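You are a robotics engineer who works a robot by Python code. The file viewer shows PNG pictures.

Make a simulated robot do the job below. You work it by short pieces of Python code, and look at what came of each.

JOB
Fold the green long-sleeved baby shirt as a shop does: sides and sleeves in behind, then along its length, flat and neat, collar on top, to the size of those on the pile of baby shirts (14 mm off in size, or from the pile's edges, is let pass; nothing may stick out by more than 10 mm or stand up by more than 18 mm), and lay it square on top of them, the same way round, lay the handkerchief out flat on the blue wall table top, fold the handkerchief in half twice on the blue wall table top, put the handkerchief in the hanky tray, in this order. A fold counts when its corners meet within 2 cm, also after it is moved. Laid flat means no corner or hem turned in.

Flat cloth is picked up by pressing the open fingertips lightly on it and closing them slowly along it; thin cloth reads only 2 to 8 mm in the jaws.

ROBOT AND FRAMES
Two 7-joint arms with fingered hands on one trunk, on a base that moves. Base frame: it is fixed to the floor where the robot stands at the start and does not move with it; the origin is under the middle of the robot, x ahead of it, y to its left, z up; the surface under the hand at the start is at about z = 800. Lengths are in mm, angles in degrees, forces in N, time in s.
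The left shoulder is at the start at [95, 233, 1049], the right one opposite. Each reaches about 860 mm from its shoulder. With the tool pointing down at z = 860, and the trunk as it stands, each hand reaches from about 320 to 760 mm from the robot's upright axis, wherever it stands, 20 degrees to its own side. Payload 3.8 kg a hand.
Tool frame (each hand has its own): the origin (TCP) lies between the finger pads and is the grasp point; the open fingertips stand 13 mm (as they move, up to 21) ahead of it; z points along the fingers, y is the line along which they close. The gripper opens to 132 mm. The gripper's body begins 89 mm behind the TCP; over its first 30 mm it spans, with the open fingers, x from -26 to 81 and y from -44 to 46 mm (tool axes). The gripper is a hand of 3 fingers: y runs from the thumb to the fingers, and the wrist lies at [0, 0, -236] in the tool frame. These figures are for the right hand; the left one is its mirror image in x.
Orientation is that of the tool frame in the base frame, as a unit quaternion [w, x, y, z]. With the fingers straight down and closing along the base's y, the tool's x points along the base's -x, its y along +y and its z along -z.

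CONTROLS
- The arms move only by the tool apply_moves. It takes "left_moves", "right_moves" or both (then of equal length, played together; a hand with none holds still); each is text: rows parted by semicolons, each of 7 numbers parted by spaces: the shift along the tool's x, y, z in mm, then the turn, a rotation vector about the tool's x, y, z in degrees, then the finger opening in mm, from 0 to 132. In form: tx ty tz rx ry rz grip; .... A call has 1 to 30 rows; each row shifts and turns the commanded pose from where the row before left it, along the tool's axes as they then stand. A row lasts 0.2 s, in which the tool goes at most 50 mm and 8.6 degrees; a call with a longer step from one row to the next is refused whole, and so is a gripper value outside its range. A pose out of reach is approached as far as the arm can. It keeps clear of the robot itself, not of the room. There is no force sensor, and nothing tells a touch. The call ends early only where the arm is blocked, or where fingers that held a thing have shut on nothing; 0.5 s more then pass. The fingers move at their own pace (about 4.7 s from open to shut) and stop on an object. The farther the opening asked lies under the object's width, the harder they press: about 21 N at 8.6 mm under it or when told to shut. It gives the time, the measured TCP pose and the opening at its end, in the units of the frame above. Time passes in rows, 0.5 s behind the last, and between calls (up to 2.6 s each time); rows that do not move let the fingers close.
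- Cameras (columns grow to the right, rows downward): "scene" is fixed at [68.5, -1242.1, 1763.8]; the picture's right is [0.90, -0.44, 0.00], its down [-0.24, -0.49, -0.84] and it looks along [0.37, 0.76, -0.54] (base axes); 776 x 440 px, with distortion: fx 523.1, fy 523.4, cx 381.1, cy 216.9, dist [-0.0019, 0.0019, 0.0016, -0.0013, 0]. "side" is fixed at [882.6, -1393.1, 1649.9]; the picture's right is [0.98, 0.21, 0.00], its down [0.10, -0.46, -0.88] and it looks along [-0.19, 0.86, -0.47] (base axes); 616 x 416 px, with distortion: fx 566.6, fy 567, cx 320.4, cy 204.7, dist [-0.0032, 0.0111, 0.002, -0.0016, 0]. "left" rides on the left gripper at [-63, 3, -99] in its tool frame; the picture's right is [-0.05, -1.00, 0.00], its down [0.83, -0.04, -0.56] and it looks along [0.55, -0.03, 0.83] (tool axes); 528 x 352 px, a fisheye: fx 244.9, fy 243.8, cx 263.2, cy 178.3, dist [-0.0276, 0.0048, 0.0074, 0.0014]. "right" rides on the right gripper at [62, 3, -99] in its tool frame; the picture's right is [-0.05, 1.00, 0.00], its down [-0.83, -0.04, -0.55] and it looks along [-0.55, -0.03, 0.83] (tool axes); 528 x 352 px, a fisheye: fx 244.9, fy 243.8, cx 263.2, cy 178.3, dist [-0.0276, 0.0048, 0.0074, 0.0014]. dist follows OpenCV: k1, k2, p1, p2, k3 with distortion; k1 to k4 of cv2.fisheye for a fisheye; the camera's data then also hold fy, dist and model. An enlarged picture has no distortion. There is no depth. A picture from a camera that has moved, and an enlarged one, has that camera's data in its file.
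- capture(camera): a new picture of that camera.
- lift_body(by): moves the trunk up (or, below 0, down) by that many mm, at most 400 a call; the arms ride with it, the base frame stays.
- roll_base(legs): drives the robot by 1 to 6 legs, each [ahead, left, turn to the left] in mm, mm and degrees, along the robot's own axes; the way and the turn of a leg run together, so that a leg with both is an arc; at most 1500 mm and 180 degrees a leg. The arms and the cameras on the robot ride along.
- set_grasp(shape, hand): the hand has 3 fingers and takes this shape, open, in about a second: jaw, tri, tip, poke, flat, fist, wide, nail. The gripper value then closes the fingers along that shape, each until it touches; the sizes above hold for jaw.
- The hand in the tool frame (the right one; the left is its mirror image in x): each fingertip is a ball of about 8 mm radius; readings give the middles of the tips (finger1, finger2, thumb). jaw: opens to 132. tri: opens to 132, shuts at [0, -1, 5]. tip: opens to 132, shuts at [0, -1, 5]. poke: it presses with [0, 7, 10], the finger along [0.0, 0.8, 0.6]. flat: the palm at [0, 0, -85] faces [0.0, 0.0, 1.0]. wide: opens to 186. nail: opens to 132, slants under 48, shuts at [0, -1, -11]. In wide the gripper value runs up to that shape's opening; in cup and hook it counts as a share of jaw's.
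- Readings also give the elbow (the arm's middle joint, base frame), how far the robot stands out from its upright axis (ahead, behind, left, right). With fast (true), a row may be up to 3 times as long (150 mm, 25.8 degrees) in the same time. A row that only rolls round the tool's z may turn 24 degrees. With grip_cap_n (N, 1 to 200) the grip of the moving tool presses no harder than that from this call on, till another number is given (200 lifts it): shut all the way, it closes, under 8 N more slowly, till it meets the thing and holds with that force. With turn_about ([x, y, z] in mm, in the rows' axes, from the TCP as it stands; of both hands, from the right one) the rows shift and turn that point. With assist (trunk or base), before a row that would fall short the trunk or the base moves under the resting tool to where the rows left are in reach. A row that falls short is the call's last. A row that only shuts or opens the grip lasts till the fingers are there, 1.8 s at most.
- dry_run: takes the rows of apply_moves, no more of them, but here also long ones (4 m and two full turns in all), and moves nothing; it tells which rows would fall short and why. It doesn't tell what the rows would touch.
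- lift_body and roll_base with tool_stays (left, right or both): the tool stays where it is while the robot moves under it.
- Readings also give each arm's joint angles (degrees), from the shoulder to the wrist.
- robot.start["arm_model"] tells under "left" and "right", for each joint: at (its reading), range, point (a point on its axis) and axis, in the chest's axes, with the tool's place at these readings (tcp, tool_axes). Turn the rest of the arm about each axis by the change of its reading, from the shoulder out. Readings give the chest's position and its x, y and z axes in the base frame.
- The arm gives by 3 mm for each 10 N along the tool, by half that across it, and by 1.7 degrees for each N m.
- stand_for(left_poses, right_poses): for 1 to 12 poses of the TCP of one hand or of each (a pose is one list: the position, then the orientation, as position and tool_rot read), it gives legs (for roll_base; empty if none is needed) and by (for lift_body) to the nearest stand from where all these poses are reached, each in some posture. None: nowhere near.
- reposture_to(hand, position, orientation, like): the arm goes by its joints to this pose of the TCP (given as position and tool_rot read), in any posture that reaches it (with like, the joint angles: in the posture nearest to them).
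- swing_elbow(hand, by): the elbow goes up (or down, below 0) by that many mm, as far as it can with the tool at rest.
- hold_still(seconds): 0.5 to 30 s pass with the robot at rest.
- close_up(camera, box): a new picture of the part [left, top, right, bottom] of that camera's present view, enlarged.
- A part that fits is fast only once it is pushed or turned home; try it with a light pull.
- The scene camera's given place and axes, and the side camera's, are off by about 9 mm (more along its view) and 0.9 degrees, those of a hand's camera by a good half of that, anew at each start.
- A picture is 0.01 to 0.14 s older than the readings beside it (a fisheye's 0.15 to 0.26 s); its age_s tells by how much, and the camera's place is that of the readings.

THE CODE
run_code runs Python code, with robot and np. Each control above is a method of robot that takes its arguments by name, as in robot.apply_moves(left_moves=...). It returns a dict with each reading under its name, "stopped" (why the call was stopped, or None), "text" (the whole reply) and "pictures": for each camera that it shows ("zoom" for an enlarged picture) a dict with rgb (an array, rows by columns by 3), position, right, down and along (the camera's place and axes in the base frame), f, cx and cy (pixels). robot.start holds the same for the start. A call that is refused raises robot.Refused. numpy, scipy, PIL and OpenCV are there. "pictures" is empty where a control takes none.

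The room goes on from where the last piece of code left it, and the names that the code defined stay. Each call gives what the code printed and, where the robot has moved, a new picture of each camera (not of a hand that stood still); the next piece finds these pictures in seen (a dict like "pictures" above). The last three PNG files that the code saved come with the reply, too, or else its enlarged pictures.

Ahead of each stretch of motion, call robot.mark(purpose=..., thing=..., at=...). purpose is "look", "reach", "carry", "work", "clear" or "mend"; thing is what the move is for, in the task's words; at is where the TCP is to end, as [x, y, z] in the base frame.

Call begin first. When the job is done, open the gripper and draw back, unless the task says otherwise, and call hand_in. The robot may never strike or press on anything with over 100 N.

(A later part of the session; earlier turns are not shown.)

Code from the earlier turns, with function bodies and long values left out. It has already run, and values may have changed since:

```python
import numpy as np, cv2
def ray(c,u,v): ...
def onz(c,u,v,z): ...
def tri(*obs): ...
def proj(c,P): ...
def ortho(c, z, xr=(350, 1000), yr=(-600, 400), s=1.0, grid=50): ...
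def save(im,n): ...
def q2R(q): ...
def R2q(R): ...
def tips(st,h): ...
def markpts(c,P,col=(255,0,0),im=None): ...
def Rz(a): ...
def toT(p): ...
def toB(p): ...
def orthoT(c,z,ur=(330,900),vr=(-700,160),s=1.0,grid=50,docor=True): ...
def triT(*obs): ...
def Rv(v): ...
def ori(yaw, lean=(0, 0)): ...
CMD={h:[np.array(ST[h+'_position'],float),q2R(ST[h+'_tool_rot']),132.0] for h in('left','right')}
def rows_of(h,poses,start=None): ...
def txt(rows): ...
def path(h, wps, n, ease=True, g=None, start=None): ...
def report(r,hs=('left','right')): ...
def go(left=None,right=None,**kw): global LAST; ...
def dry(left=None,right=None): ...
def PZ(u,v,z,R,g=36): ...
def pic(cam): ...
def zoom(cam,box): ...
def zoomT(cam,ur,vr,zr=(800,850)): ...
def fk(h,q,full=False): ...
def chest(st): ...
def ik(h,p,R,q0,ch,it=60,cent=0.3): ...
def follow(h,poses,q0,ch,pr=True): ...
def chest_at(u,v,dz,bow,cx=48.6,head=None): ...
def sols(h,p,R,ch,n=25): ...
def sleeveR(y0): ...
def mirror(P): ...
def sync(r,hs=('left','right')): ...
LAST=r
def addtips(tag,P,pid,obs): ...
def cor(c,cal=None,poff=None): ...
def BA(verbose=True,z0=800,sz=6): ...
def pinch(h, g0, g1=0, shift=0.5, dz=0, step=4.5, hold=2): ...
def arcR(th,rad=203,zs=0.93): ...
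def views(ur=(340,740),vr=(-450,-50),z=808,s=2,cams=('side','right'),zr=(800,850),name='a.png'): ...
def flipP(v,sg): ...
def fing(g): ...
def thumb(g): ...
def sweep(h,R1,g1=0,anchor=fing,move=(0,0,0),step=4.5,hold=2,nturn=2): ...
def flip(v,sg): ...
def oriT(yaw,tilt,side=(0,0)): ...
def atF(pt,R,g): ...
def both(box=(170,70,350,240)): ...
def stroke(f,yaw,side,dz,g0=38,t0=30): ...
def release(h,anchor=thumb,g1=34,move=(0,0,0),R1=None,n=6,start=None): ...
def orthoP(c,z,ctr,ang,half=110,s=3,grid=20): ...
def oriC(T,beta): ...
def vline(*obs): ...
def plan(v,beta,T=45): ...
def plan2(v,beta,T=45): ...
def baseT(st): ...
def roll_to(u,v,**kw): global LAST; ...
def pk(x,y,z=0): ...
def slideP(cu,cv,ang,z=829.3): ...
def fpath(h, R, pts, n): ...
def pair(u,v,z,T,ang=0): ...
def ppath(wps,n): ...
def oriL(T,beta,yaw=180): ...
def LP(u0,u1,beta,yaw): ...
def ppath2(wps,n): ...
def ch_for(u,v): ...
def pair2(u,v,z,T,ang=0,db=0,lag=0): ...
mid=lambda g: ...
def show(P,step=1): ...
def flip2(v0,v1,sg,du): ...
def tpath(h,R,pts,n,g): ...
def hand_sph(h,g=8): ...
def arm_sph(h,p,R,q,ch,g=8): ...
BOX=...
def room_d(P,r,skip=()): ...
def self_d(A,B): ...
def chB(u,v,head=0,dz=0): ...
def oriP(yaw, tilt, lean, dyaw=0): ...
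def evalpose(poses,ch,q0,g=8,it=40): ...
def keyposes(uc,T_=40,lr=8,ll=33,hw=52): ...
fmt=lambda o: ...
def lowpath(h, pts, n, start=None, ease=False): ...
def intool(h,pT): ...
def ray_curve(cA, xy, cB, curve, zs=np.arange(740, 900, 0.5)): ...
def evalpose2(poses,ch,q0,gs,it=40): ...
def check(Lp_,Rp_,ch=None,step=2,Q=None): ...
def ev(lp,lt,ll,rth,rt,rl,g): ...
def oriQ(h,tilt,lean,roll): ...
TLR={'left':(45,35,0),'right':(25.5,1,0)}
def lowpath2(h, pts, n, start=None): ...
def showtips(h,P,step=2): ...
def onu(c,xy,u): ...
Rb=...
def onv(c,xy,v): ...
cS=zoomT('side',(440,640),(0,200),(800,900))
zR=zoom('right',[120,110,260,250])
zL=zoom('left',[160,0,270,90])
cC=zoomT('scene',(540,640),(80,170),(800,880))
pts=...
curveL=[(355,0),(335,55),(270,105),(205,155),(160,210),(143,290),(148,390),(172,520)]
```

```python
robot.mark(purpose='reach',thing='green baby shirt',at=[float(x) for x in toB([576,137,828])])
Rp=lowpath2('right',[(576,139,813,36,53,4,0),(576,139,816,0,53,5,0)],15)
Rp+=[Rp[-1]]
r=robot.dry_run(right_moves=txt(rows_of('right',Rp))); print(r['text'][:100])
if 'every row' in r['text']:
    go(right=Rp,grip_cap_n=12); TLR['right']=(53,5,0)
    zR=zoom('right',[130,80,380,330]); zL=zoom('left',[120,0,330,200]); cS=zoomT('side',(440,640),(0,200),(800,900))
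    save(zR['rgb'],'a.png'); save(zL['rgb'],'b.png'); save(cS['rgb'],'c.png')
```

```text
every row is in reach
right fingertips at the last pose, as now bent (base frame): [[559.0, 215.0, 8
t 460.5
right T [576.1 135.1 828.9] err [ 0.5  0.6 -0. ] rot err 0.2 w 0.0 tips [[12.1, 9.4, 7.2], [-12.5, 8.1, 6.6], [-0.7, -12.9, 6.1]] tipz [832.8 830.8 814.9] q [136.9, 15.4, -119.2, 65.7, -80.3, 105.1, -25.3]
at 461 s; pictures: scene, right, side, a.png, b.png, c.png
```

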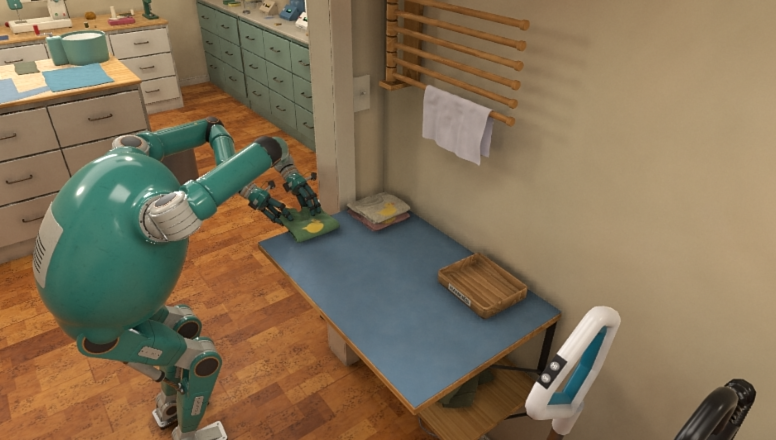

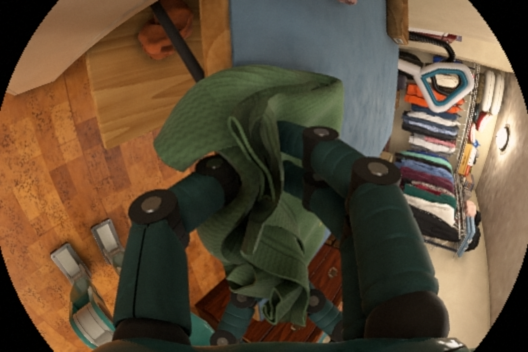

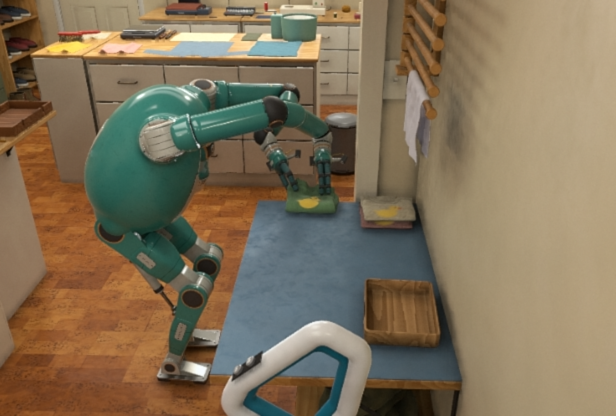

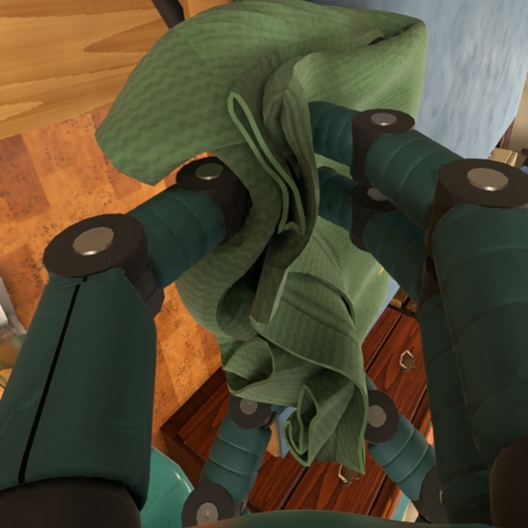

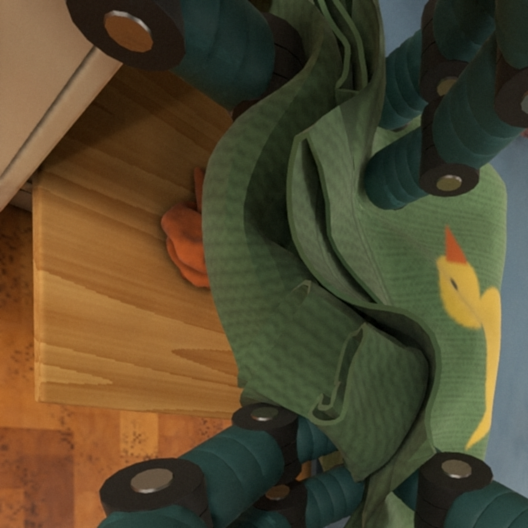

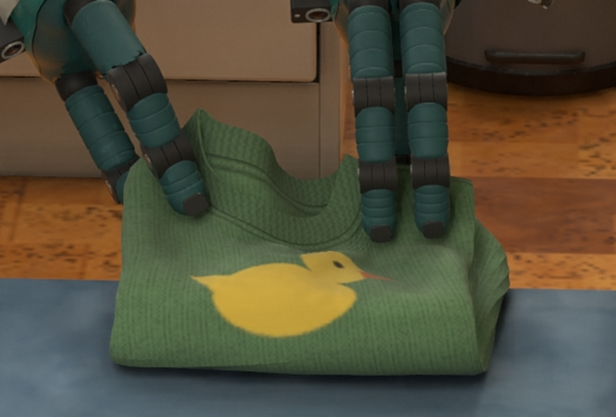

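```python
print(BOX)
c0=chest(LAST); print(toT(c0[0]).round(),np.round(c0[1],2), baseT(LAST))
print([r for r in robot.start['arm_model']['left']['range']])
```

```text
{'back': ([876, -2000, 0], [1000, 2000, 3000]), 'leftwall': ([747, 139, 0], [1000, 260, 3000]), 'casing': ([678, 133, 0], [747, 270, 3000]), 'switch': ([740, 123, 1160], [825, 140, 1252]), 'rack': ([760, -30, 1262], [876, 50, 1700]), 'rods': ([778, -480, 1288], [804, 0, 1700]), 'hanky': ([770, -410, 1155], [812, -172, 1310]), 'table': ([358, -665, 770], [876, 117, 802]), 'pile': ([686, -57, 802], [857, 103, 846])}
[  69.  236. 1037.] [[ 0.8 -0.2  0.5]
 [ 0.1  1.   0.1]
 [-0.5  0.   0.9]] (array([ 17.7, 236.8]), 10.1)
[[-66.0, 170.0], [-23.0, 147.0], [-147.0, 147.0], [2.0, 144.0], [-164.0, 164.0], [-115.0, 115.0], [-172.0, 172.0]]
at 461 s; pictures: none, as the robot has not moved
```

```python
def kp(lr,ll,uR=809,uL=709):
    return [('over',{'right':([uR,-58,980],oriP(180,3,lr)),'left':([uL,-58,980],oriP(0,5,ll))},8),
            ('down',{'right':([uR,58,876],oriP(180,3,lr)),'left':([uL,58,876],oriP(0,5,ll))},8),
            ('open',{'right':([uR,66,882],oriP(180,-12,lr)),'left':([uL,66,882],oriP(0,-12,ll))},46),
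            ('up',{'right':([uR-15,55,950],oriP(180,-12,lr)),'left':([uL-25,55,950],oriP(0,-12,ll))},46)]
Qs={'left':LAST['left_joint angles'],'right':LAST['right_joint angles']}
res=[]
import itertools,time
t0=time.time()
for (bu,bv),(lr,ll) in itertools.product([(110,40),(110,90),(145,40),(145,90),(130,0)],[(17,40),(20,42),(23,46)]):
    ch=chB(bu,bv); Q=Qs; row=[]
    for nm,P,g in kp(lr,ll):
        o,Q,_=evalpose2({h:(np.array(P[h][0],float),P[h][1]) for h in P},ch,Q,{'left':g,'right':g},it=60); row.append(o)
    e=max(o[h][0] for o in row for h in('left','right')); mL=min(o['left'][1] for o in row); mR=min(o['right'][1] for o in row)
    cl=min((o['left'][3],o['left'][2]) for o in row); cr=min((o['right'][3],o['right'][2]) for o in row); s=min(o['self'] for o in row)
    print((bu,bv),(lr,ll),'err',e,'margin',mL,mR,cl,cr,'self',s)
print(time.time()-t0)
```

```text
(110, 40) (17, 40) err 0.0 margin 26 30 (9, 'casing') (13, 'pile') self 17
(110, 40) (20, 42) err 0.0 margin 26 31 (9, 'casing') (13, 'pile') self 12
(110, 40) (23, 46) err 0.0 margin 26 32 (9, 'casing') (12, 'pile') self 11
(110, 90) (17, 40) err 0.0 margin 26 31 (9, 'casing') (13, 'pile') self 17
(110, 90) (20, 42) err 0.0 margin 26 32 (9, 'casing') (13, 'pile') self 12
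(110, 90) (23, 46) err 0.0 margin 26 33 (9, 'casing') (12, 'pile') self 11
(145, 40) (17, 40) err 0.0 margin 24 30 (9, 'casing') (13, 'pile') self 17
(145, 40) (20, 42) err 0.0 margin 24 31 (9, 'casing') (13, 'pile') self 12
(145, 40) (23, 46) err 0.0 margin 24 31 (9, 'casing') (12, 'pile') self 11
(145, 90) (17, 40) err 0.0 margin 24 30 (9, 'casing') (13, 'pile') self 17
(145, 90) (20, 42) err 0.0 margin 24 32 (9, 'casing') (13, 'pile') self 12
(145, 90) (23, 46) err 0.0 margin 24 32 (9, 'casing') (12, 'pile') self 11
(130, 0) (17, 40) err 0.0 margin 25 30 (9, 'casing') (13, 'pile') self 17
(130, 0) (20, 42) err 0.0 margin 24 30 (9, 'casing') (13, 'pile') self 12
(130, 0) (23, 46) err 0.0 margin 22 31 (9, 'casing') (12, 'pile') self 11
1.577714443206787
at 461 s; pictures: none, as the robot has not moved
```

```python
ch=chB(110,60)
for lr,ll in [(17,40),(16,43),(15,45),(17,47)]:
    Q=Qs
    for nm,P,g in kp(lr,ll):
        o,Q,pr_=evalpose2({h:(np.array(P[h][0],float),P[h][1]) for h in P},ch,Q,{'left':g,'right':g},it=60)
        A=arm_sph('right',toB(P['right'][0]),P['right'][1],Q['right'],ch,g); rd=room_d(*A)
        A2=arm_sph('left',toB(P['left'][0]),P['left'][1],Q['left'],ch,g); rd2=room_d(*A2)
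        print((lr,ll),nm,'R',{k:round(rd[k]) for k in('back','leftwall','casing','switch','rack','pile')},'L',{k:round(rd2[k]) for k in('casing','pile')},'self',o['self'],np.round(pr_[0]),np.round(pr_[2]))
```

```text
(17, 40) over R {'back': 15, 'leftwall': 137, 'casing': 131, 'switch': 121, 'rack': 14, 'pile': 119} L {'casing': 106, 'pile': 113} self 17 [ 690.  -45. 1098.] [ 759.  -49. 1142.]
(17, 40) down R {'back': 15, 'leftwall': 22, 'casing': 15, 'switch': 31, 'rack': 115, 'pile': 14} L {'casing': 17, 'pile': 9} self 17 [690.  71. 994.] [ 759.   67. 1038.]
(17, 40) open R {'back': 15, 'leftwall': 17, 'casing': 43, 'switch': 71, 'rack': 112, 'pile': 13} L {'casing': 9, 'pile': 18} self 17 [690.  44. 999.] [ 759.   32. 1041.]
(17, 40) up R {'back': 30, 'leftwall': 28, 'casing': 37, 'switch': 68, 'rack': 50, 'pile': 81} L {'casing': 24, 'pile': 86} self 25 [ 665.   33. 1067.] [ 744.   21. 1109.]
(16, 43) over R {'back': 13, 'leftwall': 137, 'casing': 131, 'switch': 121, 'rack': 12, 'pile': 119} L {'casing': 111, 'pile': 113} self 26 [ 684.  -45. 1097.] [ 772.  -51. 1110.]
(16, 43) down R {'back': 13, 'leftwall': 21, 'casing': 15, 'switch': 30, 'rack': 113, 'pile': 15} L {'casing': 17, 'pile': 9} self 26 [684.  71. 993.] [ 772.   65. 1006.]
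(16, 43) open R {'back': 13, 'leftwall': 17, 'casing': 44, 'switch': 70, 'rack': 111, 'pile': 14} L {'casing': 9, 'pile': 18} self 26 [684.  44. 998.] [ 762.   32. 1042.]
(16, 43) up R {'back': 28, 'leftwall': 28, 'casing': 38, 'switch': 68, 'rack': 47, 'pile': 82} L {'casing': 25, 'pile': 86} self 34 [ 659.   33. 1066.] [ 747.   21. 1110.]
(15, 45) over R {'back': 11, 'leftwall': 137, 'casing': 131, 'switch': 121, 'rack': 10, 'pile': 119} L {'casing': 114, 'pile': 113} self 32 [ 542.  -43. 1146.] [ 596. -151. 1182.]
(15, 45) down R {'back': 11, 'leftwall': 21, 'casing': 15, 'switch': 29, 'rack': 112, 'pile': 15} L {'casing': 18, 'pile': 9} self 32 [680.  71. 992.] [ 774.   65. 1006.]
(15, 45) open R {'back': 11, 'leftwall': 17, 'casing': 45, 'switch': 70, 'rack': 109, 'pile': 14} L {'casing': 9, 'pile': 18} self 32 [680.  45. 997.] [ 774.   39. 1010.]
(15, 45) up R {'back': 26, 'leftwall': 28, 'casing': 38, 'switch': 68, 'rack': 45, 'pile': 82} L {'casing': 25, 'pile': 86} self 41 [ 655.   34. 1065.] [ 750.   21. 1111.]
(17, 47) over R {'back': 15, 'leftwall': 137, 'casing': 131, 'switch': 121, 'rack': 14, 'pile': 119} L {'casing': 117, 'pile': 113} self 31 [ 676.  -45. 1095.] [ 759.  -49. 1142.]
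(17, 47) down R {'back': 15, 'leftwall': 22, 'casing': 15, 'switch': 31, 'rack': 115, 'pile': 14} L {'casing': 18, 'pile': 9} self 31 [676.  71. 991.] [ 759.   67. 1038.]
(17, 47) open R {'back': 15, 'leftwall': 17, 'casing': 43, 'switch': 71, 'rack': 112, 'pile': 13} L {'casing': 9, 'pile': 18} self 31 [676.  45. 996.] [ 759.   32. 1041.]
(17, 47) up R {'back': 30, 'leftwall': 28, 'casing': 37, 'switch': 68, 'rack': 50, 'pile': 81} L {'casing': 26, 'pile': 86} self 40 [ 651.   34. 1064.] [ 744.   21. 1109.]
at 461 s; pictures: none, as the robot has not moved
```

```python
robot.mark(purpose='carry',thing='green baby shirt',at=[float(x) for x in toB([809,58,876])])
Lp=path('left',[((480,112,878),oriP(0,40,34)),((479,78,922),oriP(0,22,39)),((478,55,985),oriP(0,5,44))],18,g=0)
Rp=path('right',[((577,115,874),oriP(180,40,8)),((578,79,921),oriP(180,21,13)),((578,55,985),oriP(180,3,17))],18,g=0)
check(Lp,Rp,step=3)
r=robot.dry_run(left_moves=txt(rows_of('left',Lp)),right_moves=txt(rows_of('right',Rp))); print(r['text'][:100])
```

```text
2 {'left': (0.0, 13, 'table', 27), 'right': (0.0, 14, 'table', 28), 'self': 21} [110, 46, -81, 130, -151, 62, 51] [141, 21, -118, 73, -79, 101, -24]
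5 {'left': (0.0, 17, 'table', 57), 'right': (0.0, 18, 'casing', 32), 'self': 23} [121, 40, -81, 127, -138, 72, 48] [144, 33, -113, 84, -81, 97, -23]
8 {'left': (0.0, 24, 'table', 81), 'right': (0.0, 22, 'casing', 36), 'self': 23} [132, 33, -82, 120, -127, 78, 44] [144, 46, -106, 94, -84, 93, -22]
11 {'left': (0.0, 30, 'table', 108), 'right': (0.0, 24, 'casing', 47), 'self': 24} [140, 26, -83, 111, -117, 83, 38] [143, 57, -99, 100, -85, 91, -24]
14 {'left': (0.0, 24, 'table', 143), 'right': (0.0, 27, 'casing', 68), 'self': 25} [146, 21, -82, 102, -109, 89, 29] [141, 67, -91, 102, -83, 88, -27]
17 {'left': (0.0, 21, 'table', 162), 'right': (0.0, 27, 'casing', 80), 'self': 25} [149, 18, -82, 97, -106, 92, 24] [140, 70, -86, 103, -82, 88, -29]
every row is in reach
left fingertips at the last pose, as now bent (base frame): [[469.0, 154.0, 98
at 461 s; pictures: scene, side
```

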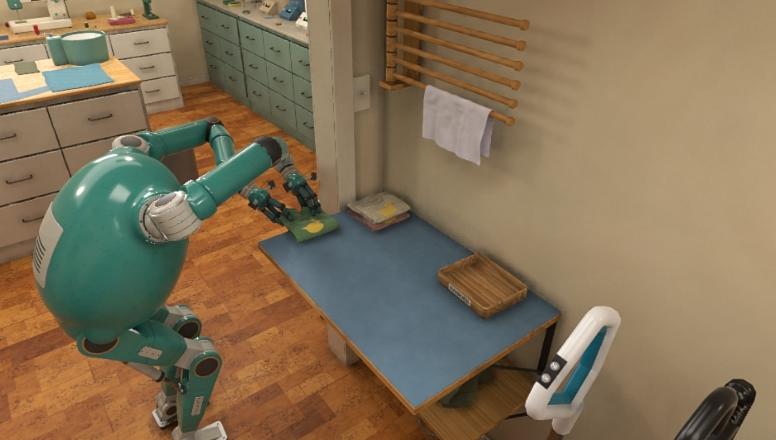

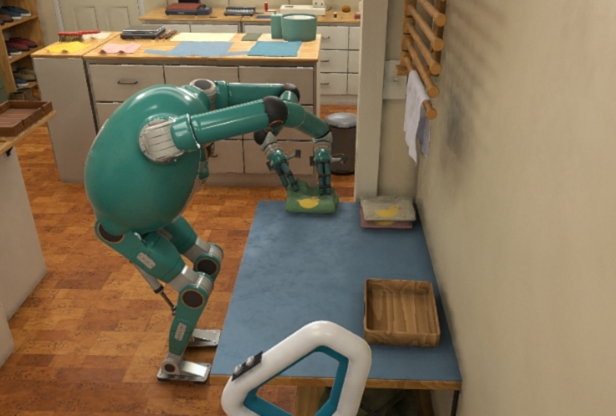

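```python
go(left=Lp,right=Rp); TLR['left']=(5,44,0); TLR['right']=(3,17,0)
cS=zoomT('side',(440,640),(20,90),(850,1030)); cC=zoomT('scene',(440,640),(20,90),(850,1030)); zR=zoom('right',[130,60,400,330])
save(cS['rgb'],'a.png'); save(cC['rgb'],'b.png'); save(zR['rgb'],'c.png')
```

```text
t 465.1
left T [477.1  54.4 984.3] err [-0.9 -0.6 -0.7] rot err 0.2 w 5.3 tips [[-11.6, 11.3, 6.5], [12.1, 7.5, 4.1], [0.5, -8.8, 2.7]] tipz [986.7 972.3 982.8] q [150.0, 18.0, -82.9, 97.1, -105.5, 90.9, 24.7]
right T [579.3  55.6 984.8] err [ 1.3  0.6 -0.2] rot err 0.2 w 0.0 tips [[11.9, 8.0, 5.3], [-12.1, 7.0, 7.0], [0.2, -11.7, 5.1]] tipz [983.7 975.  979.3] q [152.9, 69.3, -104.6, 102.4, -75.7, 78.9, -30.9]
at 465 s; pictures: scene, right, left, side, a.png, b.png, c.png
```

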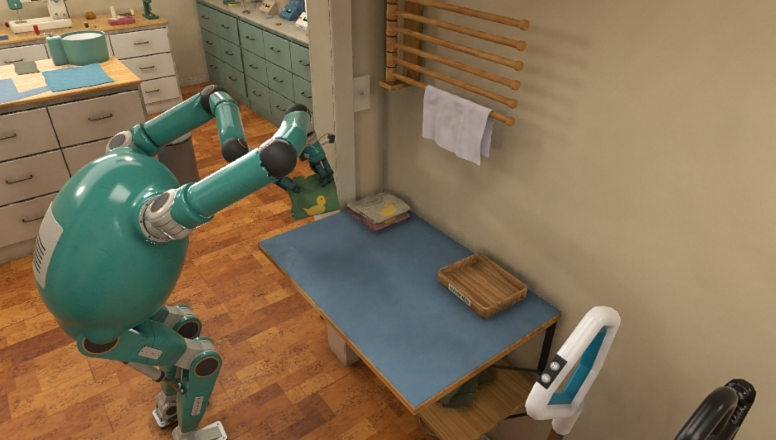

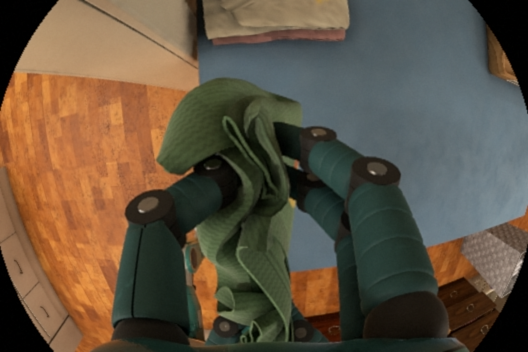

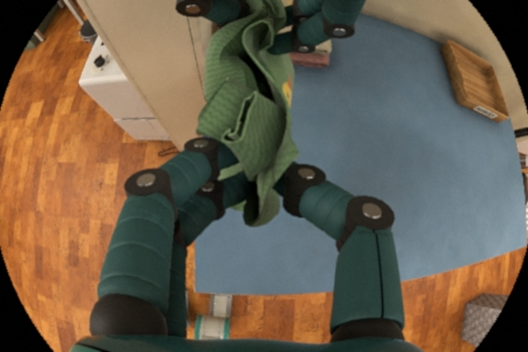

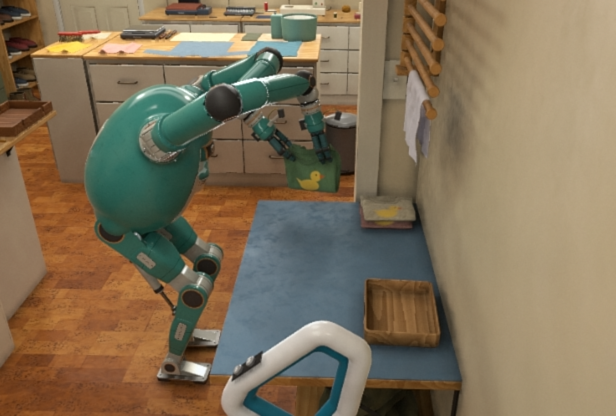

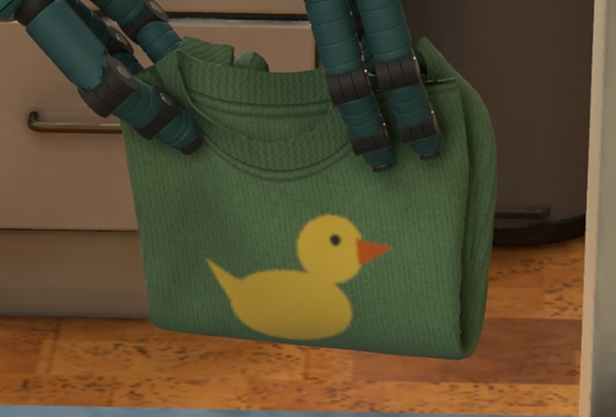

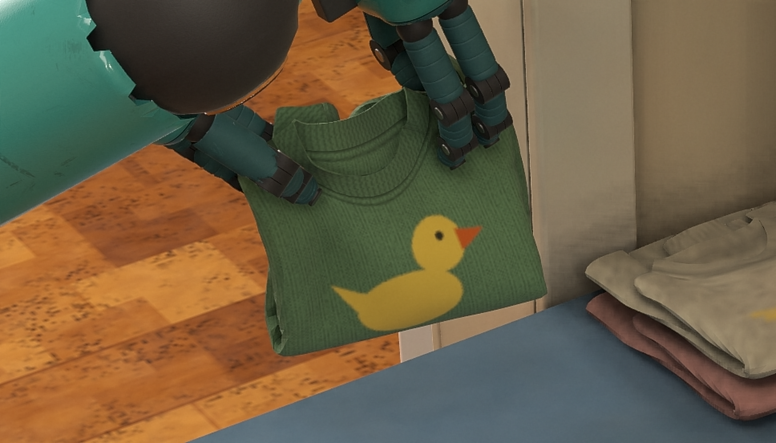

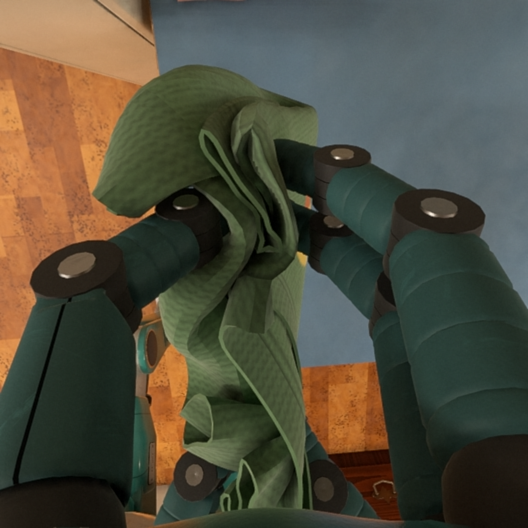

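```python
for nm,a,b in [('near fold',(155,326),(283,354)),('far fold',(466,358),(545,294)),('eye',(335,240),(439,235)),('tail',(205,258),(330,287)),('neck front',(278,182),(372,208)),('collar tip near',(178,52),(297,121))]:
    print(nm,triT((cS,*a),(cC,*b)))
for nm,xy,v in [('far edge hem half',(497,140),66),('far edge hem half',(490,250),62),('far edge top half',(468,170),48),('near edge',(122,125),55),('near edge',(140,240),55),('far shoulder',(456,80),55),('cuff',(425,37),60),('near hemflap',(215,42),70),('hem mid',(250,55),70),('near shoulder',(145,75),55)]:
    print(nm,onv(cS,xy,v).round())
print(proj(cor(cS),tips(LAST,'right')).round(),proj(cor(cS),tips(LAST,'left')).round())
zL=zoom('left',[150,0,350,240]); save(zL['rgb'],'a.png')
```

```text
near fold (array([463.5,  58.8, 877.5]), [0.7, 0.7])
far fold (array([612.8,  25.2, 879.7]), [0.1, 0.1])
eye (array([550.6,  31.7, 936.7]), [0.1, 0.1])
tail (array([488.7,  45. , 919.5]), [0.3, 0.3])
neck front (array([522.5,  53.4, 954.6]), [1.2, 1.2])
collar tip near (array([ 477.7,   44.5, 1024.3]), [0.4, 0.4])
far edge hem half [625.  66. 974.]
far edge hem half [623.  62. 919.]
far edge top half [612.  48. 966.]
near edge [450.  55. 983.]
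near edge [457.  55. 924.]
far shoulder [ 605.   55. 1008.]
cuff [ 591.   60. 1027.]
near hemflap [ 493.   70. 1019.]
hem mid [ 509.   70. 1013.]
near shoulder [ 461.   55. 1008.]
[[427. 135.]
 [378. 151.]
 [404. 127.]] [[209. 109.]
 [169. 141.]
 [182. 134.]]
at 465 s; pictures: a.png
```

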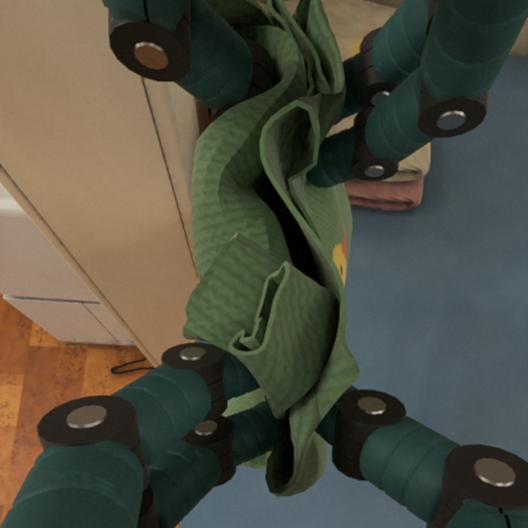

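```python
print(LAST['text'][-900:])
```

```text
_gripper_width: 5.3
left_shape: jaw
left_fingertips: [[-11.6, 11.3, 6.5], [12.1, 7.5, 4.1], [0.5, -8.8, 2.7]]
left_joint angles: [150.0, 18.0, -82.9, 97.1, -105.5, 90.9, 24.7]
left_elbow: [310.0, 421.1, 1200.0]
right_position: [559.2, 161.3, 984.8]
right_tool_rot: [0.014, 0.984, 0.095, 0.15]
right_gripper_width: 0.0
right_shape: jaw
right_fingertips: [[11.9, 8.0, 5.3], [-12.1, 7.0, 7.0], [0.2, -11.7, 5.1]]
right_joint angles: [152.9, 69.3, -104.6, 102.4, -75.7, 78.9, -30.9]
right_elbow: [352.0, -105.0, 1220.2]
left joints allow a turn about the tool's z of: [200.0, -160.0]
right joints allow a turn about the tool's z of: [200.0, -140.0]
trunk travel left (down, up): [-338.0, 144.0]
robot x, y, heading: [-26.2, 236.0, 10.1]
stands out: [610.0, 280.0, 300.0, 480.0]
chest position: [23.9, 244.7, 1036.8]
chest axes: [[0.8528, 0.1476, -0.501], [-0.1705, 0.9854, 0.0], [0.4937, 0.0854, 0.8654]]
at 465 s; pictures: none, as the robot has not moved
```

```python
print([k for k in LAST if k not in('pictures','text')]); print({k:LAST[k] for k in LAST if 'out' in k or 'elbow' in k})
for h in('left','right'): print(h,toT(np.array(LAST[h+'_elbow'])).round() if h+'_elbow' in LAST else None)
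```

```text
['stopped', 'time', 'left_position', 'left_tool_rot', 'left_gripper_width', 'left_shape', 'left_fingertips', 'left_joint angles', 'left_elbow', 'right_position', 'right_tool_rot', 'right_gripper_width', 'right_shape', 'right_fingertips', 'right_joint angles', 'right_elbow', "left joints allow a turn about the tool's z of", "right joints allow a turn about the tool's z of", 'trunk travel left (down, up)', 'robot x, y, heading', 'stands out', 'chest position', 'chest axes']
{'left_elbow': [310.0, 421.1, 1200.0], 'right_elbow': [352.0, -105.0, 1220.2], "left joints allow a turn about the tool's z of": [200.0, -160.0], "right joints allow a turn about the tool's z of": [200.0, -140.0], 'stands out': [610.0, 280.0, 300.0, 480.0]}
left [ 382.  357. 1200.]
right [ 327. -168. 1220.]
at 465 s; pictures: none, as the robot has not moved
```

```python
robot.mark(purpose='carry',thing='green baby shirt',at=[float(x) for x in toB([811,49,876])])
roll_to(115,90)
cS=zoomT('side',(540,880),(-120,110),(820,1030)); zR=pic('right'); zL=pic('left')
save(cS['rgb'],'a.png')
print(CMD['left'][2],CMD['right'][2])
```

```text
stopped None base (array([114.8,  89. ]), 9.6)
left T [572.5 -94.8 983.9] err [0. 0. 0.] rot err 0.0 w 5.3 tips [[-11.6, 11.3, 6.5], [12.1, 7.5, 4.1], [0.5, -8.8, 2.7]] tipz [986.3 971.9 982.4] q [150.0, 18.0, -83.0, 97.2, -105.5, 90.8, 24.7]
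right T [674.5 -93.7 984.6] err [0. 0. 0.] rot err 0.0 w 0.0 tips [[11.9, 8.0, 5.3], [-12.1, 7.0, 7.0], [0.2, -11.7, 5.1]] tipz [983.5 974.8 979.1] q [152.9, 69.3, -104.7, 102.4, -75.7, 78.9, -30.9]
0.0 0.0
at 468 s; pictures: scene, right, left, side, a.png
```

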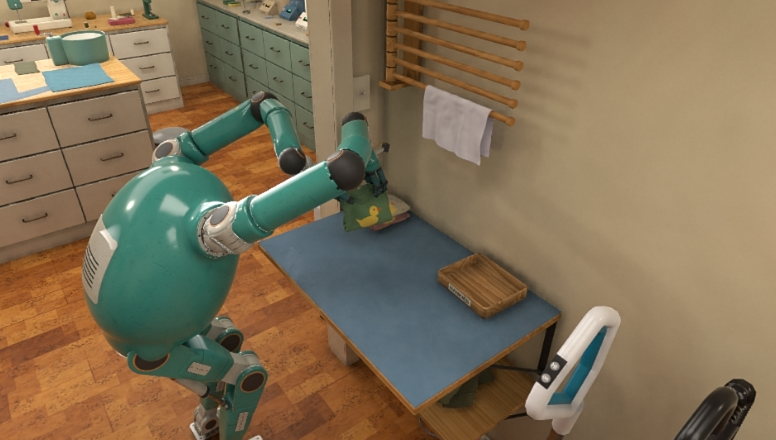

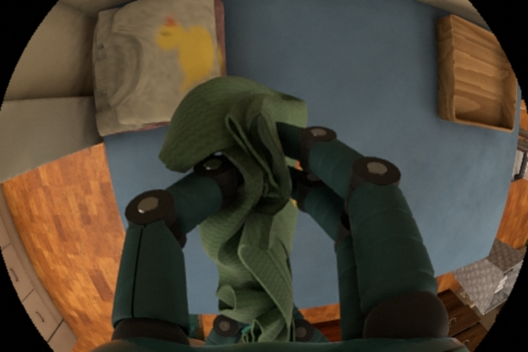

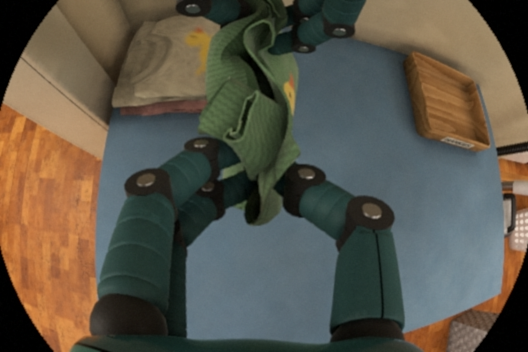

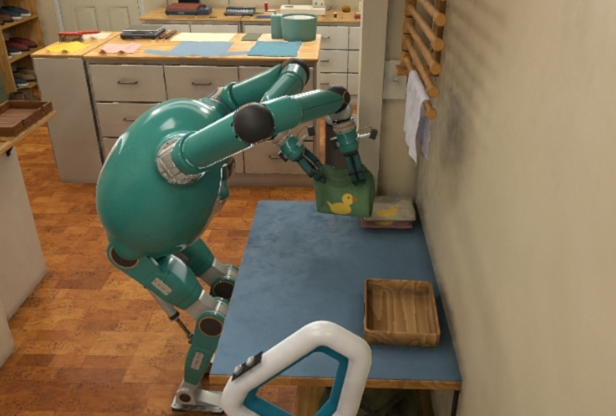

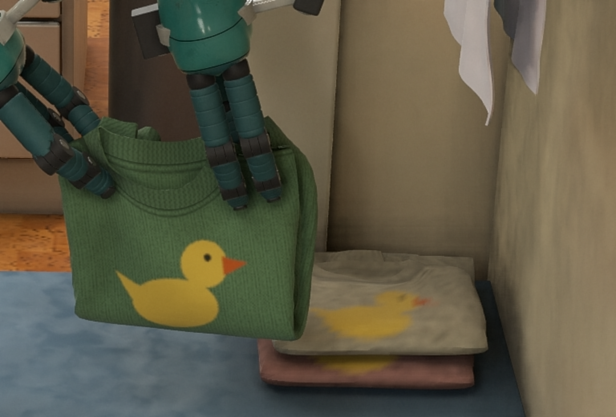

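```python
zR=zoomT('right',(680,870),(-70,115),(805,850)); zL=zoomT('left',(680,870),(-70,115),(805,850)); cS=zoomT('side',(670,880),(-70,115),(802,850))
save(np.hstack([orthoT(zR,838,(660,880),(-80,130),3),orthoT(zL,838,(660,880),(-80,130),3)]),'a.png'); save(cS['rgb'],'b.png'); save(zR['rgb'],'c.png')
```

```text
at 470 s; pictures: a.png, b.png, c.png
```

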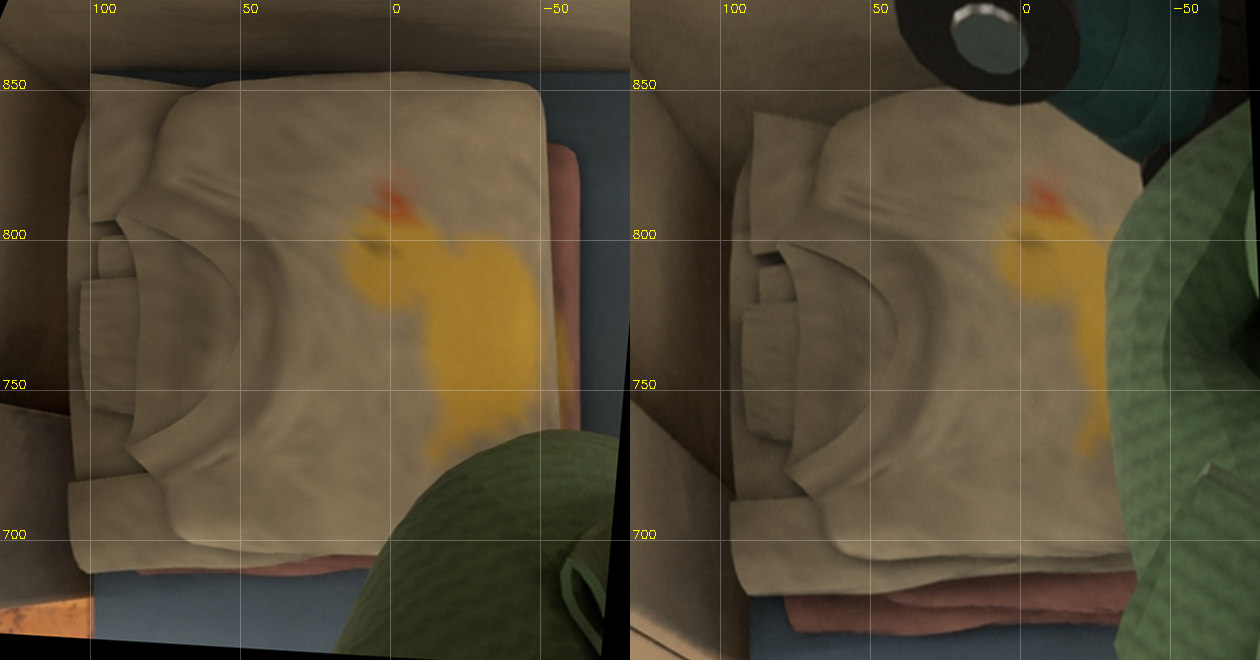

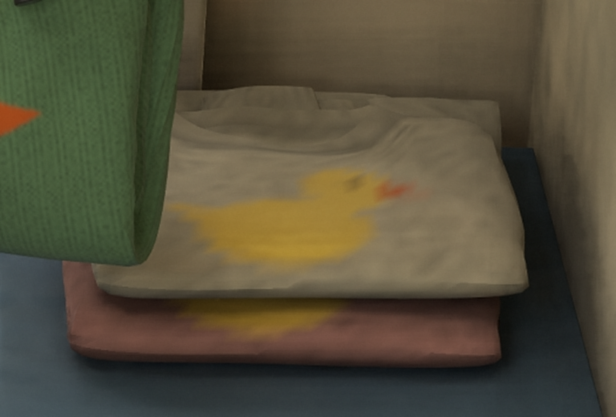

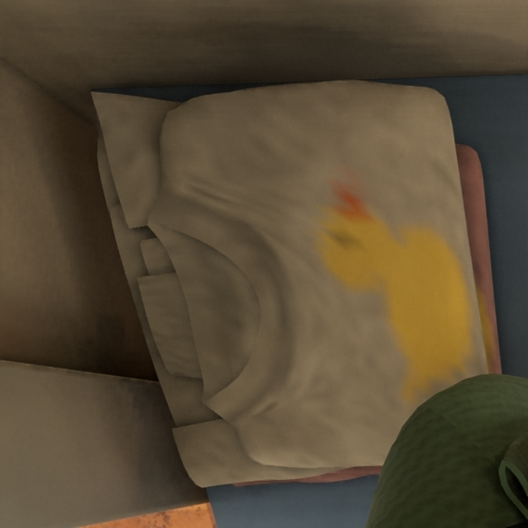

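```python
def o2img(c,x,y,z=838,ur=(660,880),vr=(-80,130),s=3):
    P=toB([[ur[1]-y/s,vr[1]-x/s,z]]); return proj(cor(c),P)[0]
for nm,a,b,sd in [('far flap',(92,73),(124,113),(499,101)),('near hem',(70,483),(101,502),None),('far collar',(117,218),(149,243),(403,122)),('near collar',(130,453),(155,470),None),('eye',(378,243),(395,240),(357,183)),('cuff',(82,280),(114,305),(312,88))]:
    obs=[(zR,*o2img(zR,*a)),(zL,*o2img(zL,*b))]
    print(nm,triT(*obs), triT(*obs,(cS,*sd)) if sd else '')
print('top far fold',triT((zR,440,92),(cS,526,283)))
print('low far fold',triT((zR,476,150),(cS,499,355)))
for nm,xy,v in [('top near fold',(95,280),-52),('low near fold',(68,345),-48),('top far',(526,283),-50)]: print(nm,onv(cS,xy,v).round())
```

```text
far flap (array([861.2, 103.1, 824.4]), [4.9, 4.9]) (array([857.4, 100.1, 829.8]), [4.4, 5.6, 1.3])
near hem (array([718.8, 106. , 831.5]), [4.4, 4.4]) 
far collar (array([808.3,  89.8, 831.4]), [4.7, 4.7]) (array([817.3,  96.8, 821.5]), [6.2, 5.5, 4.3])
near collar (array([729. ,  86.3, 831.9]), [3.7, 3.7]) 
eye (array([796.8,  -0.3, 842.5]), [2.6, 2.6]) (array([793.8,  -1.7, 847.5]), [2.6, 3.1, 0.7])
cuff (array([787.6, 102.3, 830.7]), [4.7, 4.7]) (array([786. , 100.4, 834. ]), [4.3, 5.1, 0.9])
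top far fold (array([851.3, -47.9, 834.8]), [1.2, 1.2])
low far fold (array([842.1, -58.5, 810.8]), [0.6, 0.6])
top near fold [698. -52. 834.]
low near fold [690. -48. 805.]
top far [850. -50. 835.]
at 470 s; pictures: none, as the robot has not moved
```

```python
uL,uR=714.5,812.5
RL=oriP(0,5,45); RR_=oriP(180,3,18)
La=path('left',[((690,-76,982),RL),((uL,-65,968),RL),((uL,-63,951),RL)],14,g=0)
Ra=path('right',[((789,-68,982),RR_),((uR,-56,968),RR_),((uR,-54,951),RR_)],14,g=0)
Lb=path('left',[((uL,-23,947),RL),((uL,8,932),RL),((uL,30,909),RL)],12,g=0,start=La[-1])
Rb=path('right',[((uR,-17,946),RR_),((uR,11,931),RR_),((uR,31,908),RR_)],12,g=0,start=Ra[-1])
check(La+Lb,Ra+Rb,step=3)
r=robot.dry_run(left_moves=txt(rows_of('left',La+Lb)),right_moves=txt(rows_of('right',Ra+Rb))); print(r['text'][:100])
```

```text
2 {'left': (0.0, 22, 'casing', 138), 'right': (0.0, 25, 'hanky', 86), 'self': 26} [148, 19, -83, 94, -107, 90, 21] [145, 67, -95, 97, -80, 83, -33]
5 {'left': (0.0, 24, 'pile', 127), 'right': (0.0, 30, 'rack', 62), 'self': 25} [146, 20, -84, 89, -110, 87, 15] [140, 61, -91, 85, -82, 85, -38]
8 {'left': (0.0, 27, 'pile', 116), 'right': (0.0, 30, 'rack', 31), 'self': 23} [143, 22, -85, 85, -112, 83, 10] [138, 54, -90, 72, -83, 85, -44]
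11 {'left': (0.0, 29, 'pile', 96), 'right': (0.0, 32, 'back', 13), 'self': 22} [141, 23, -87, 83, -114, 80, 7] [135, 48, -89, 63, -85, 83, -48]
14 {'left': (0.0, 30, 'pile', 84), 'right': (0.0, 32, 'back', 13), 'self': 22} [140, 24, -88, 85, -115, 80, 9] [134, 48, -89, 64, -86, 83, -46]
17 {'left': (0.0, 31, 'pile', 82), 'right': (0.0, 32, 'back', 13), 'self': 22} [139, 29, -88, 90, -116, 80, 10] [134, 45, -88, 62, -86, 83, -45]
20 {'left': (0.0, 33, 'pile', 70), 'right': (0.0, 33, 'back', 13), 'self': 22} [137, 34, -89, 97, -118, 79, 12] [134, 40, -88, 60, -87, 82, -43]
23 {'left': (0.0, 35, 'pile', 49), 'right': (0.0, 34, 'back', 13), 'self': 22} [135, 38, -91, 102, -120, 78, 14] [132, 37, -88, 58, -88, 81, -41]
25 {'left': (0.0, 35, 'pile', 42), 'right': (0.0, 34, 'back', 13), 'self': 22} [135, 38, -91, 103, -121, 77, 14] [132, 36, -88, 58, -89, 81, -40]
every row is in reach
left fingertips at the last pose, as now bent (base frame): [[707.0, 175.0, 91
at 470 s; pictures: scene, side
```

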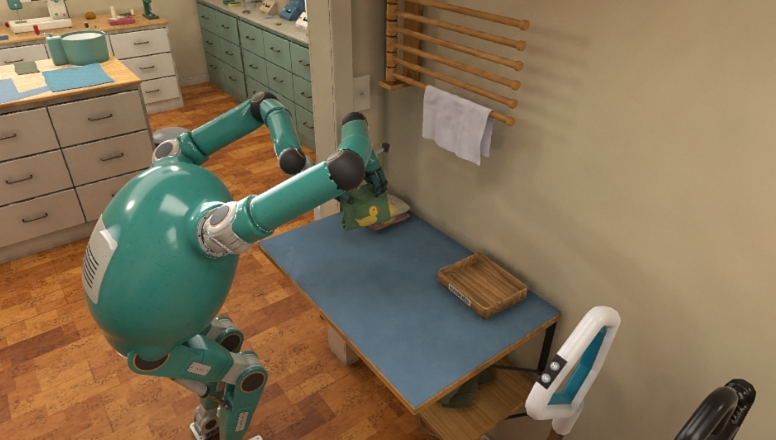

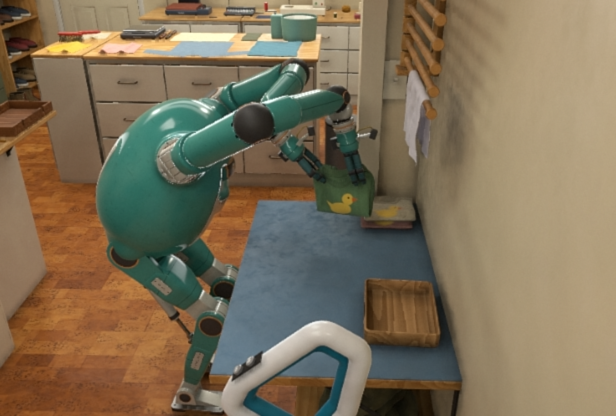

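```python
La=path('left',[((690,-76,982),RL),((uL,-65,968),RL),((uL,-64,958),RL)],14,g=0)
Ra=path('right',[((789,-68,982),RR_),((uR,-56,968),RR_),((uR,-55,958),RR_)],14,g=0)
go(left=La,right=Ra)
cS=zoomT('side',(670,880),(-90,0),(802,1000)); cC=zoomT('scene',(670,880),(-90,100),(802,1000)); zR=zoom('right',[100,30,400,300])
save(cS['rgb'],'a.png'); save(cC['rgb'],'b.png'); save(zR['rgb'],'c.png')
```

```text
t 472.8
left T [715.3 -64.  958.3] err [0.8 0.  0.3] rot err 0.1 w 5.3 tips [[-11.6, 11.3, 6.5], [12.1, 7.5, 4.1], [0.5, -8.8, 2.7]] tipz [960.9 946.2 956.8] q [141.2, 23.5, -88.7, 83.3, -113.6, 78.5, 8.3]
right T [813.  -54.9 958.2] err [0.5 0.1 0.2] rot err 0.3 w 0.0 tips [[11.9, 8.0, 5.3], [-12.1, 7.0, 7.0], [0.2, -11.7, 5.1]] tipz [957.2 948.2 952.8] q [141.8, 47.5, -103.3, 63.2, -74.5, 76.1, -48.2]
at 473 s; pictures: scene, right, left, side, a.png, b.png, c.png
```

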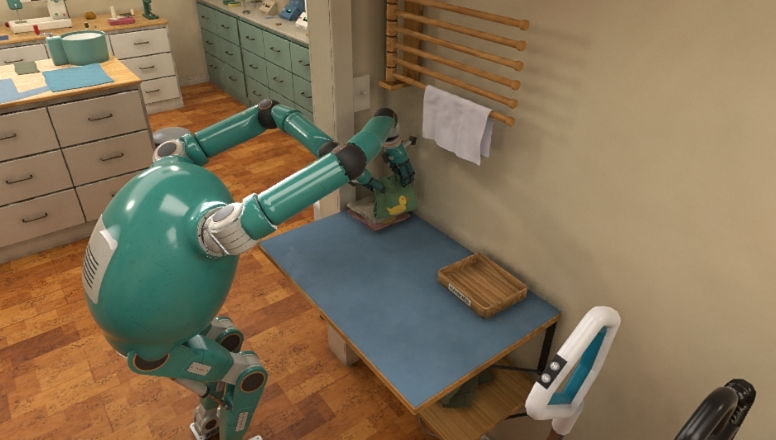

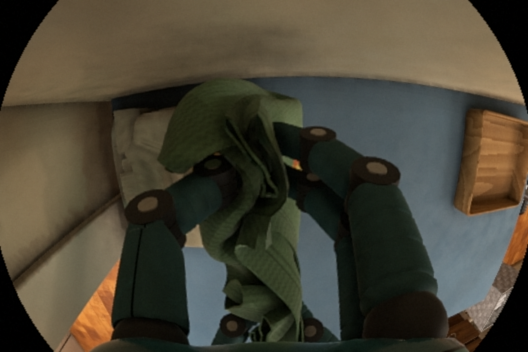

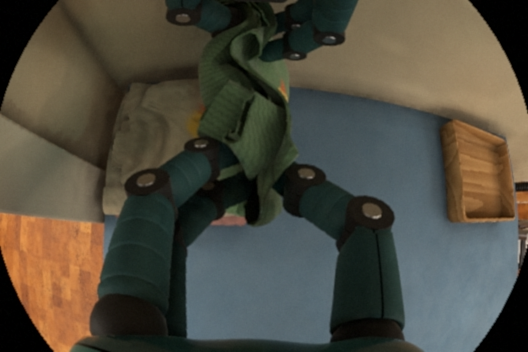

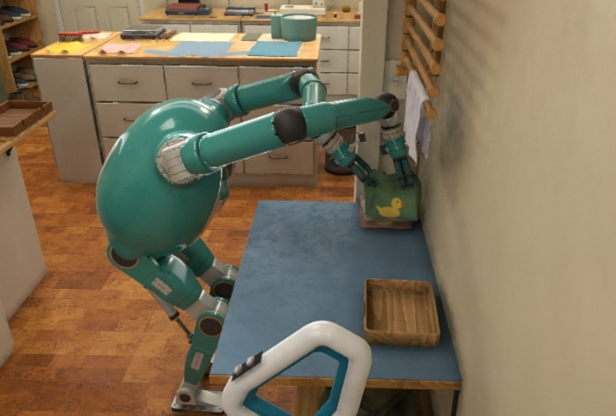

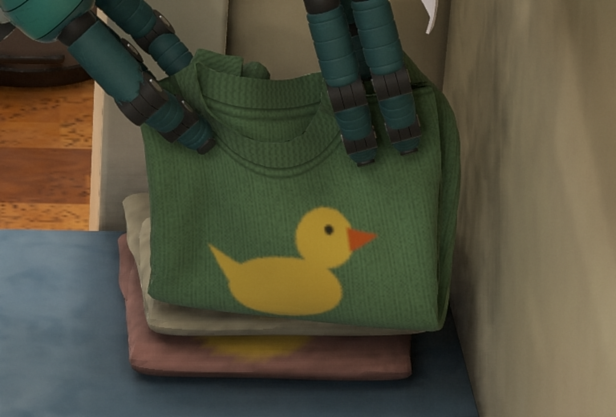

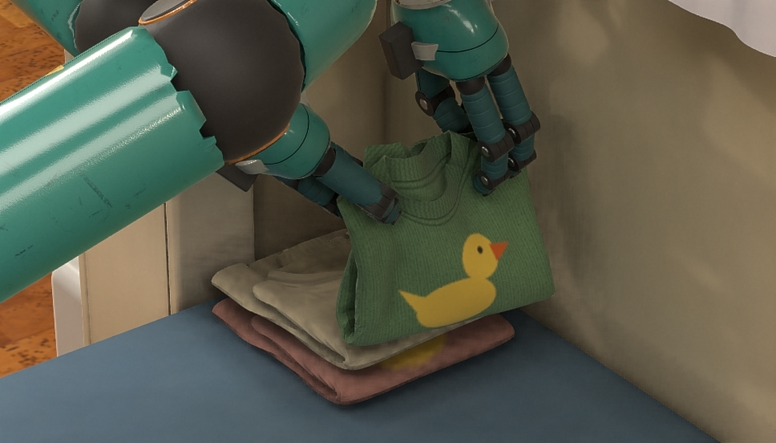

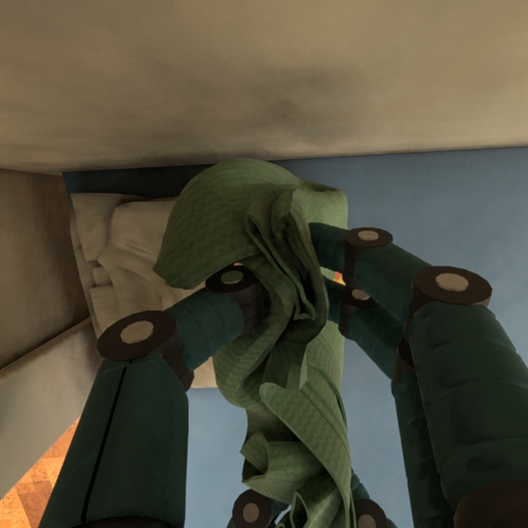

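```python
print('near',triT((cS,151,296),(cC,353,343)),'far',triT((cS,440,329),(cC,552,297)))
print('pile near',triT((cS,151,328),(cC,348,366)),'low near',triT((cS,132,368),(cC,343,400)),'low far',triT((cS,410,370),(cC,514,331)))
print('pile hem near',triT((cS,124,200),(cC,212,277)))
print(onv(cS,(460,150),-45).round(),onv(cS,(455,240),-50).round(),onv(cS,(143,135),-64).round())
```

```text
near (array([698.6, -58. , 854.5]), [0.2, 0.2]) far (array([850.1, -87.1, 852.5]), [1.4, 1.4])
pile near (array([700.1, -50.2, 830.8]), [0.6, 0.6]) low near (array([690.6, -57.5, 810.1]), [1.0, 1.0]) low far (array([841.2, -58.1, 811.7]), [0.3, 0.3])
pile hem near (array([690.2, 102.9, 831.3]), [0.6, 0.6])
[859. -45. 939.] [860. -50. 888.] [690. -64. 953.]
at 473 s; pictures: none, as the robot has not moved
```

```python
Lb=path('left',[((uL,-57,946),RL),((uL,-23,943),RL),((uL,8,929),RL),((uL,29,908),RL)],14,g=0)
Rb=path('right',[((uR,-42,947),RR_),((uR,-12,943),RR_),((uR,14,928),RR_),((uR,31,907),RR_)],14,g=0)
go(left=Lb,right=Rb)
cS=zoomT('side',(670,880),(-90,100),(802,940)); cC=zoomT('scene',(670,880),(-90,100),(802,940)); zR=zoom('right',[130,40,430,310])
save(cS['rgb'],'a.png'); save(cC['rgb'],'b.png'); save(zR['rgb'],'c.png')
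```

```text
t 477.0
left T [715.2  29.1 908.1] err [0.7 0.1 0.1] rot err 0.2 w 5.3 tips [[-11.6, 11.3, 6.5], [12.1, 7.5, 4.1], [0.5, -8.8, 2.7]] tipz [910.7 896.  906.6] q [136.0, 38.3, -93.3, 102.9, -120.7, 75.9, 15.3]
right T [812.9  30.3 907.2] err [ 0.4 -0.7  0.2] rot err 0.4 w 0.0 tips [[11.9, 8.0, 5.3], [-12.1, 7.0, 7.0], [0.2, -11.7, 5.1]] tipz [906.2 897.2 901.8] q [138.2, 35.5, -102.8, 58.0, -76.3, 73.3, -41.3]
at 477 s; pictures: scene, right, left, side, a.png, b.png, c.png
```

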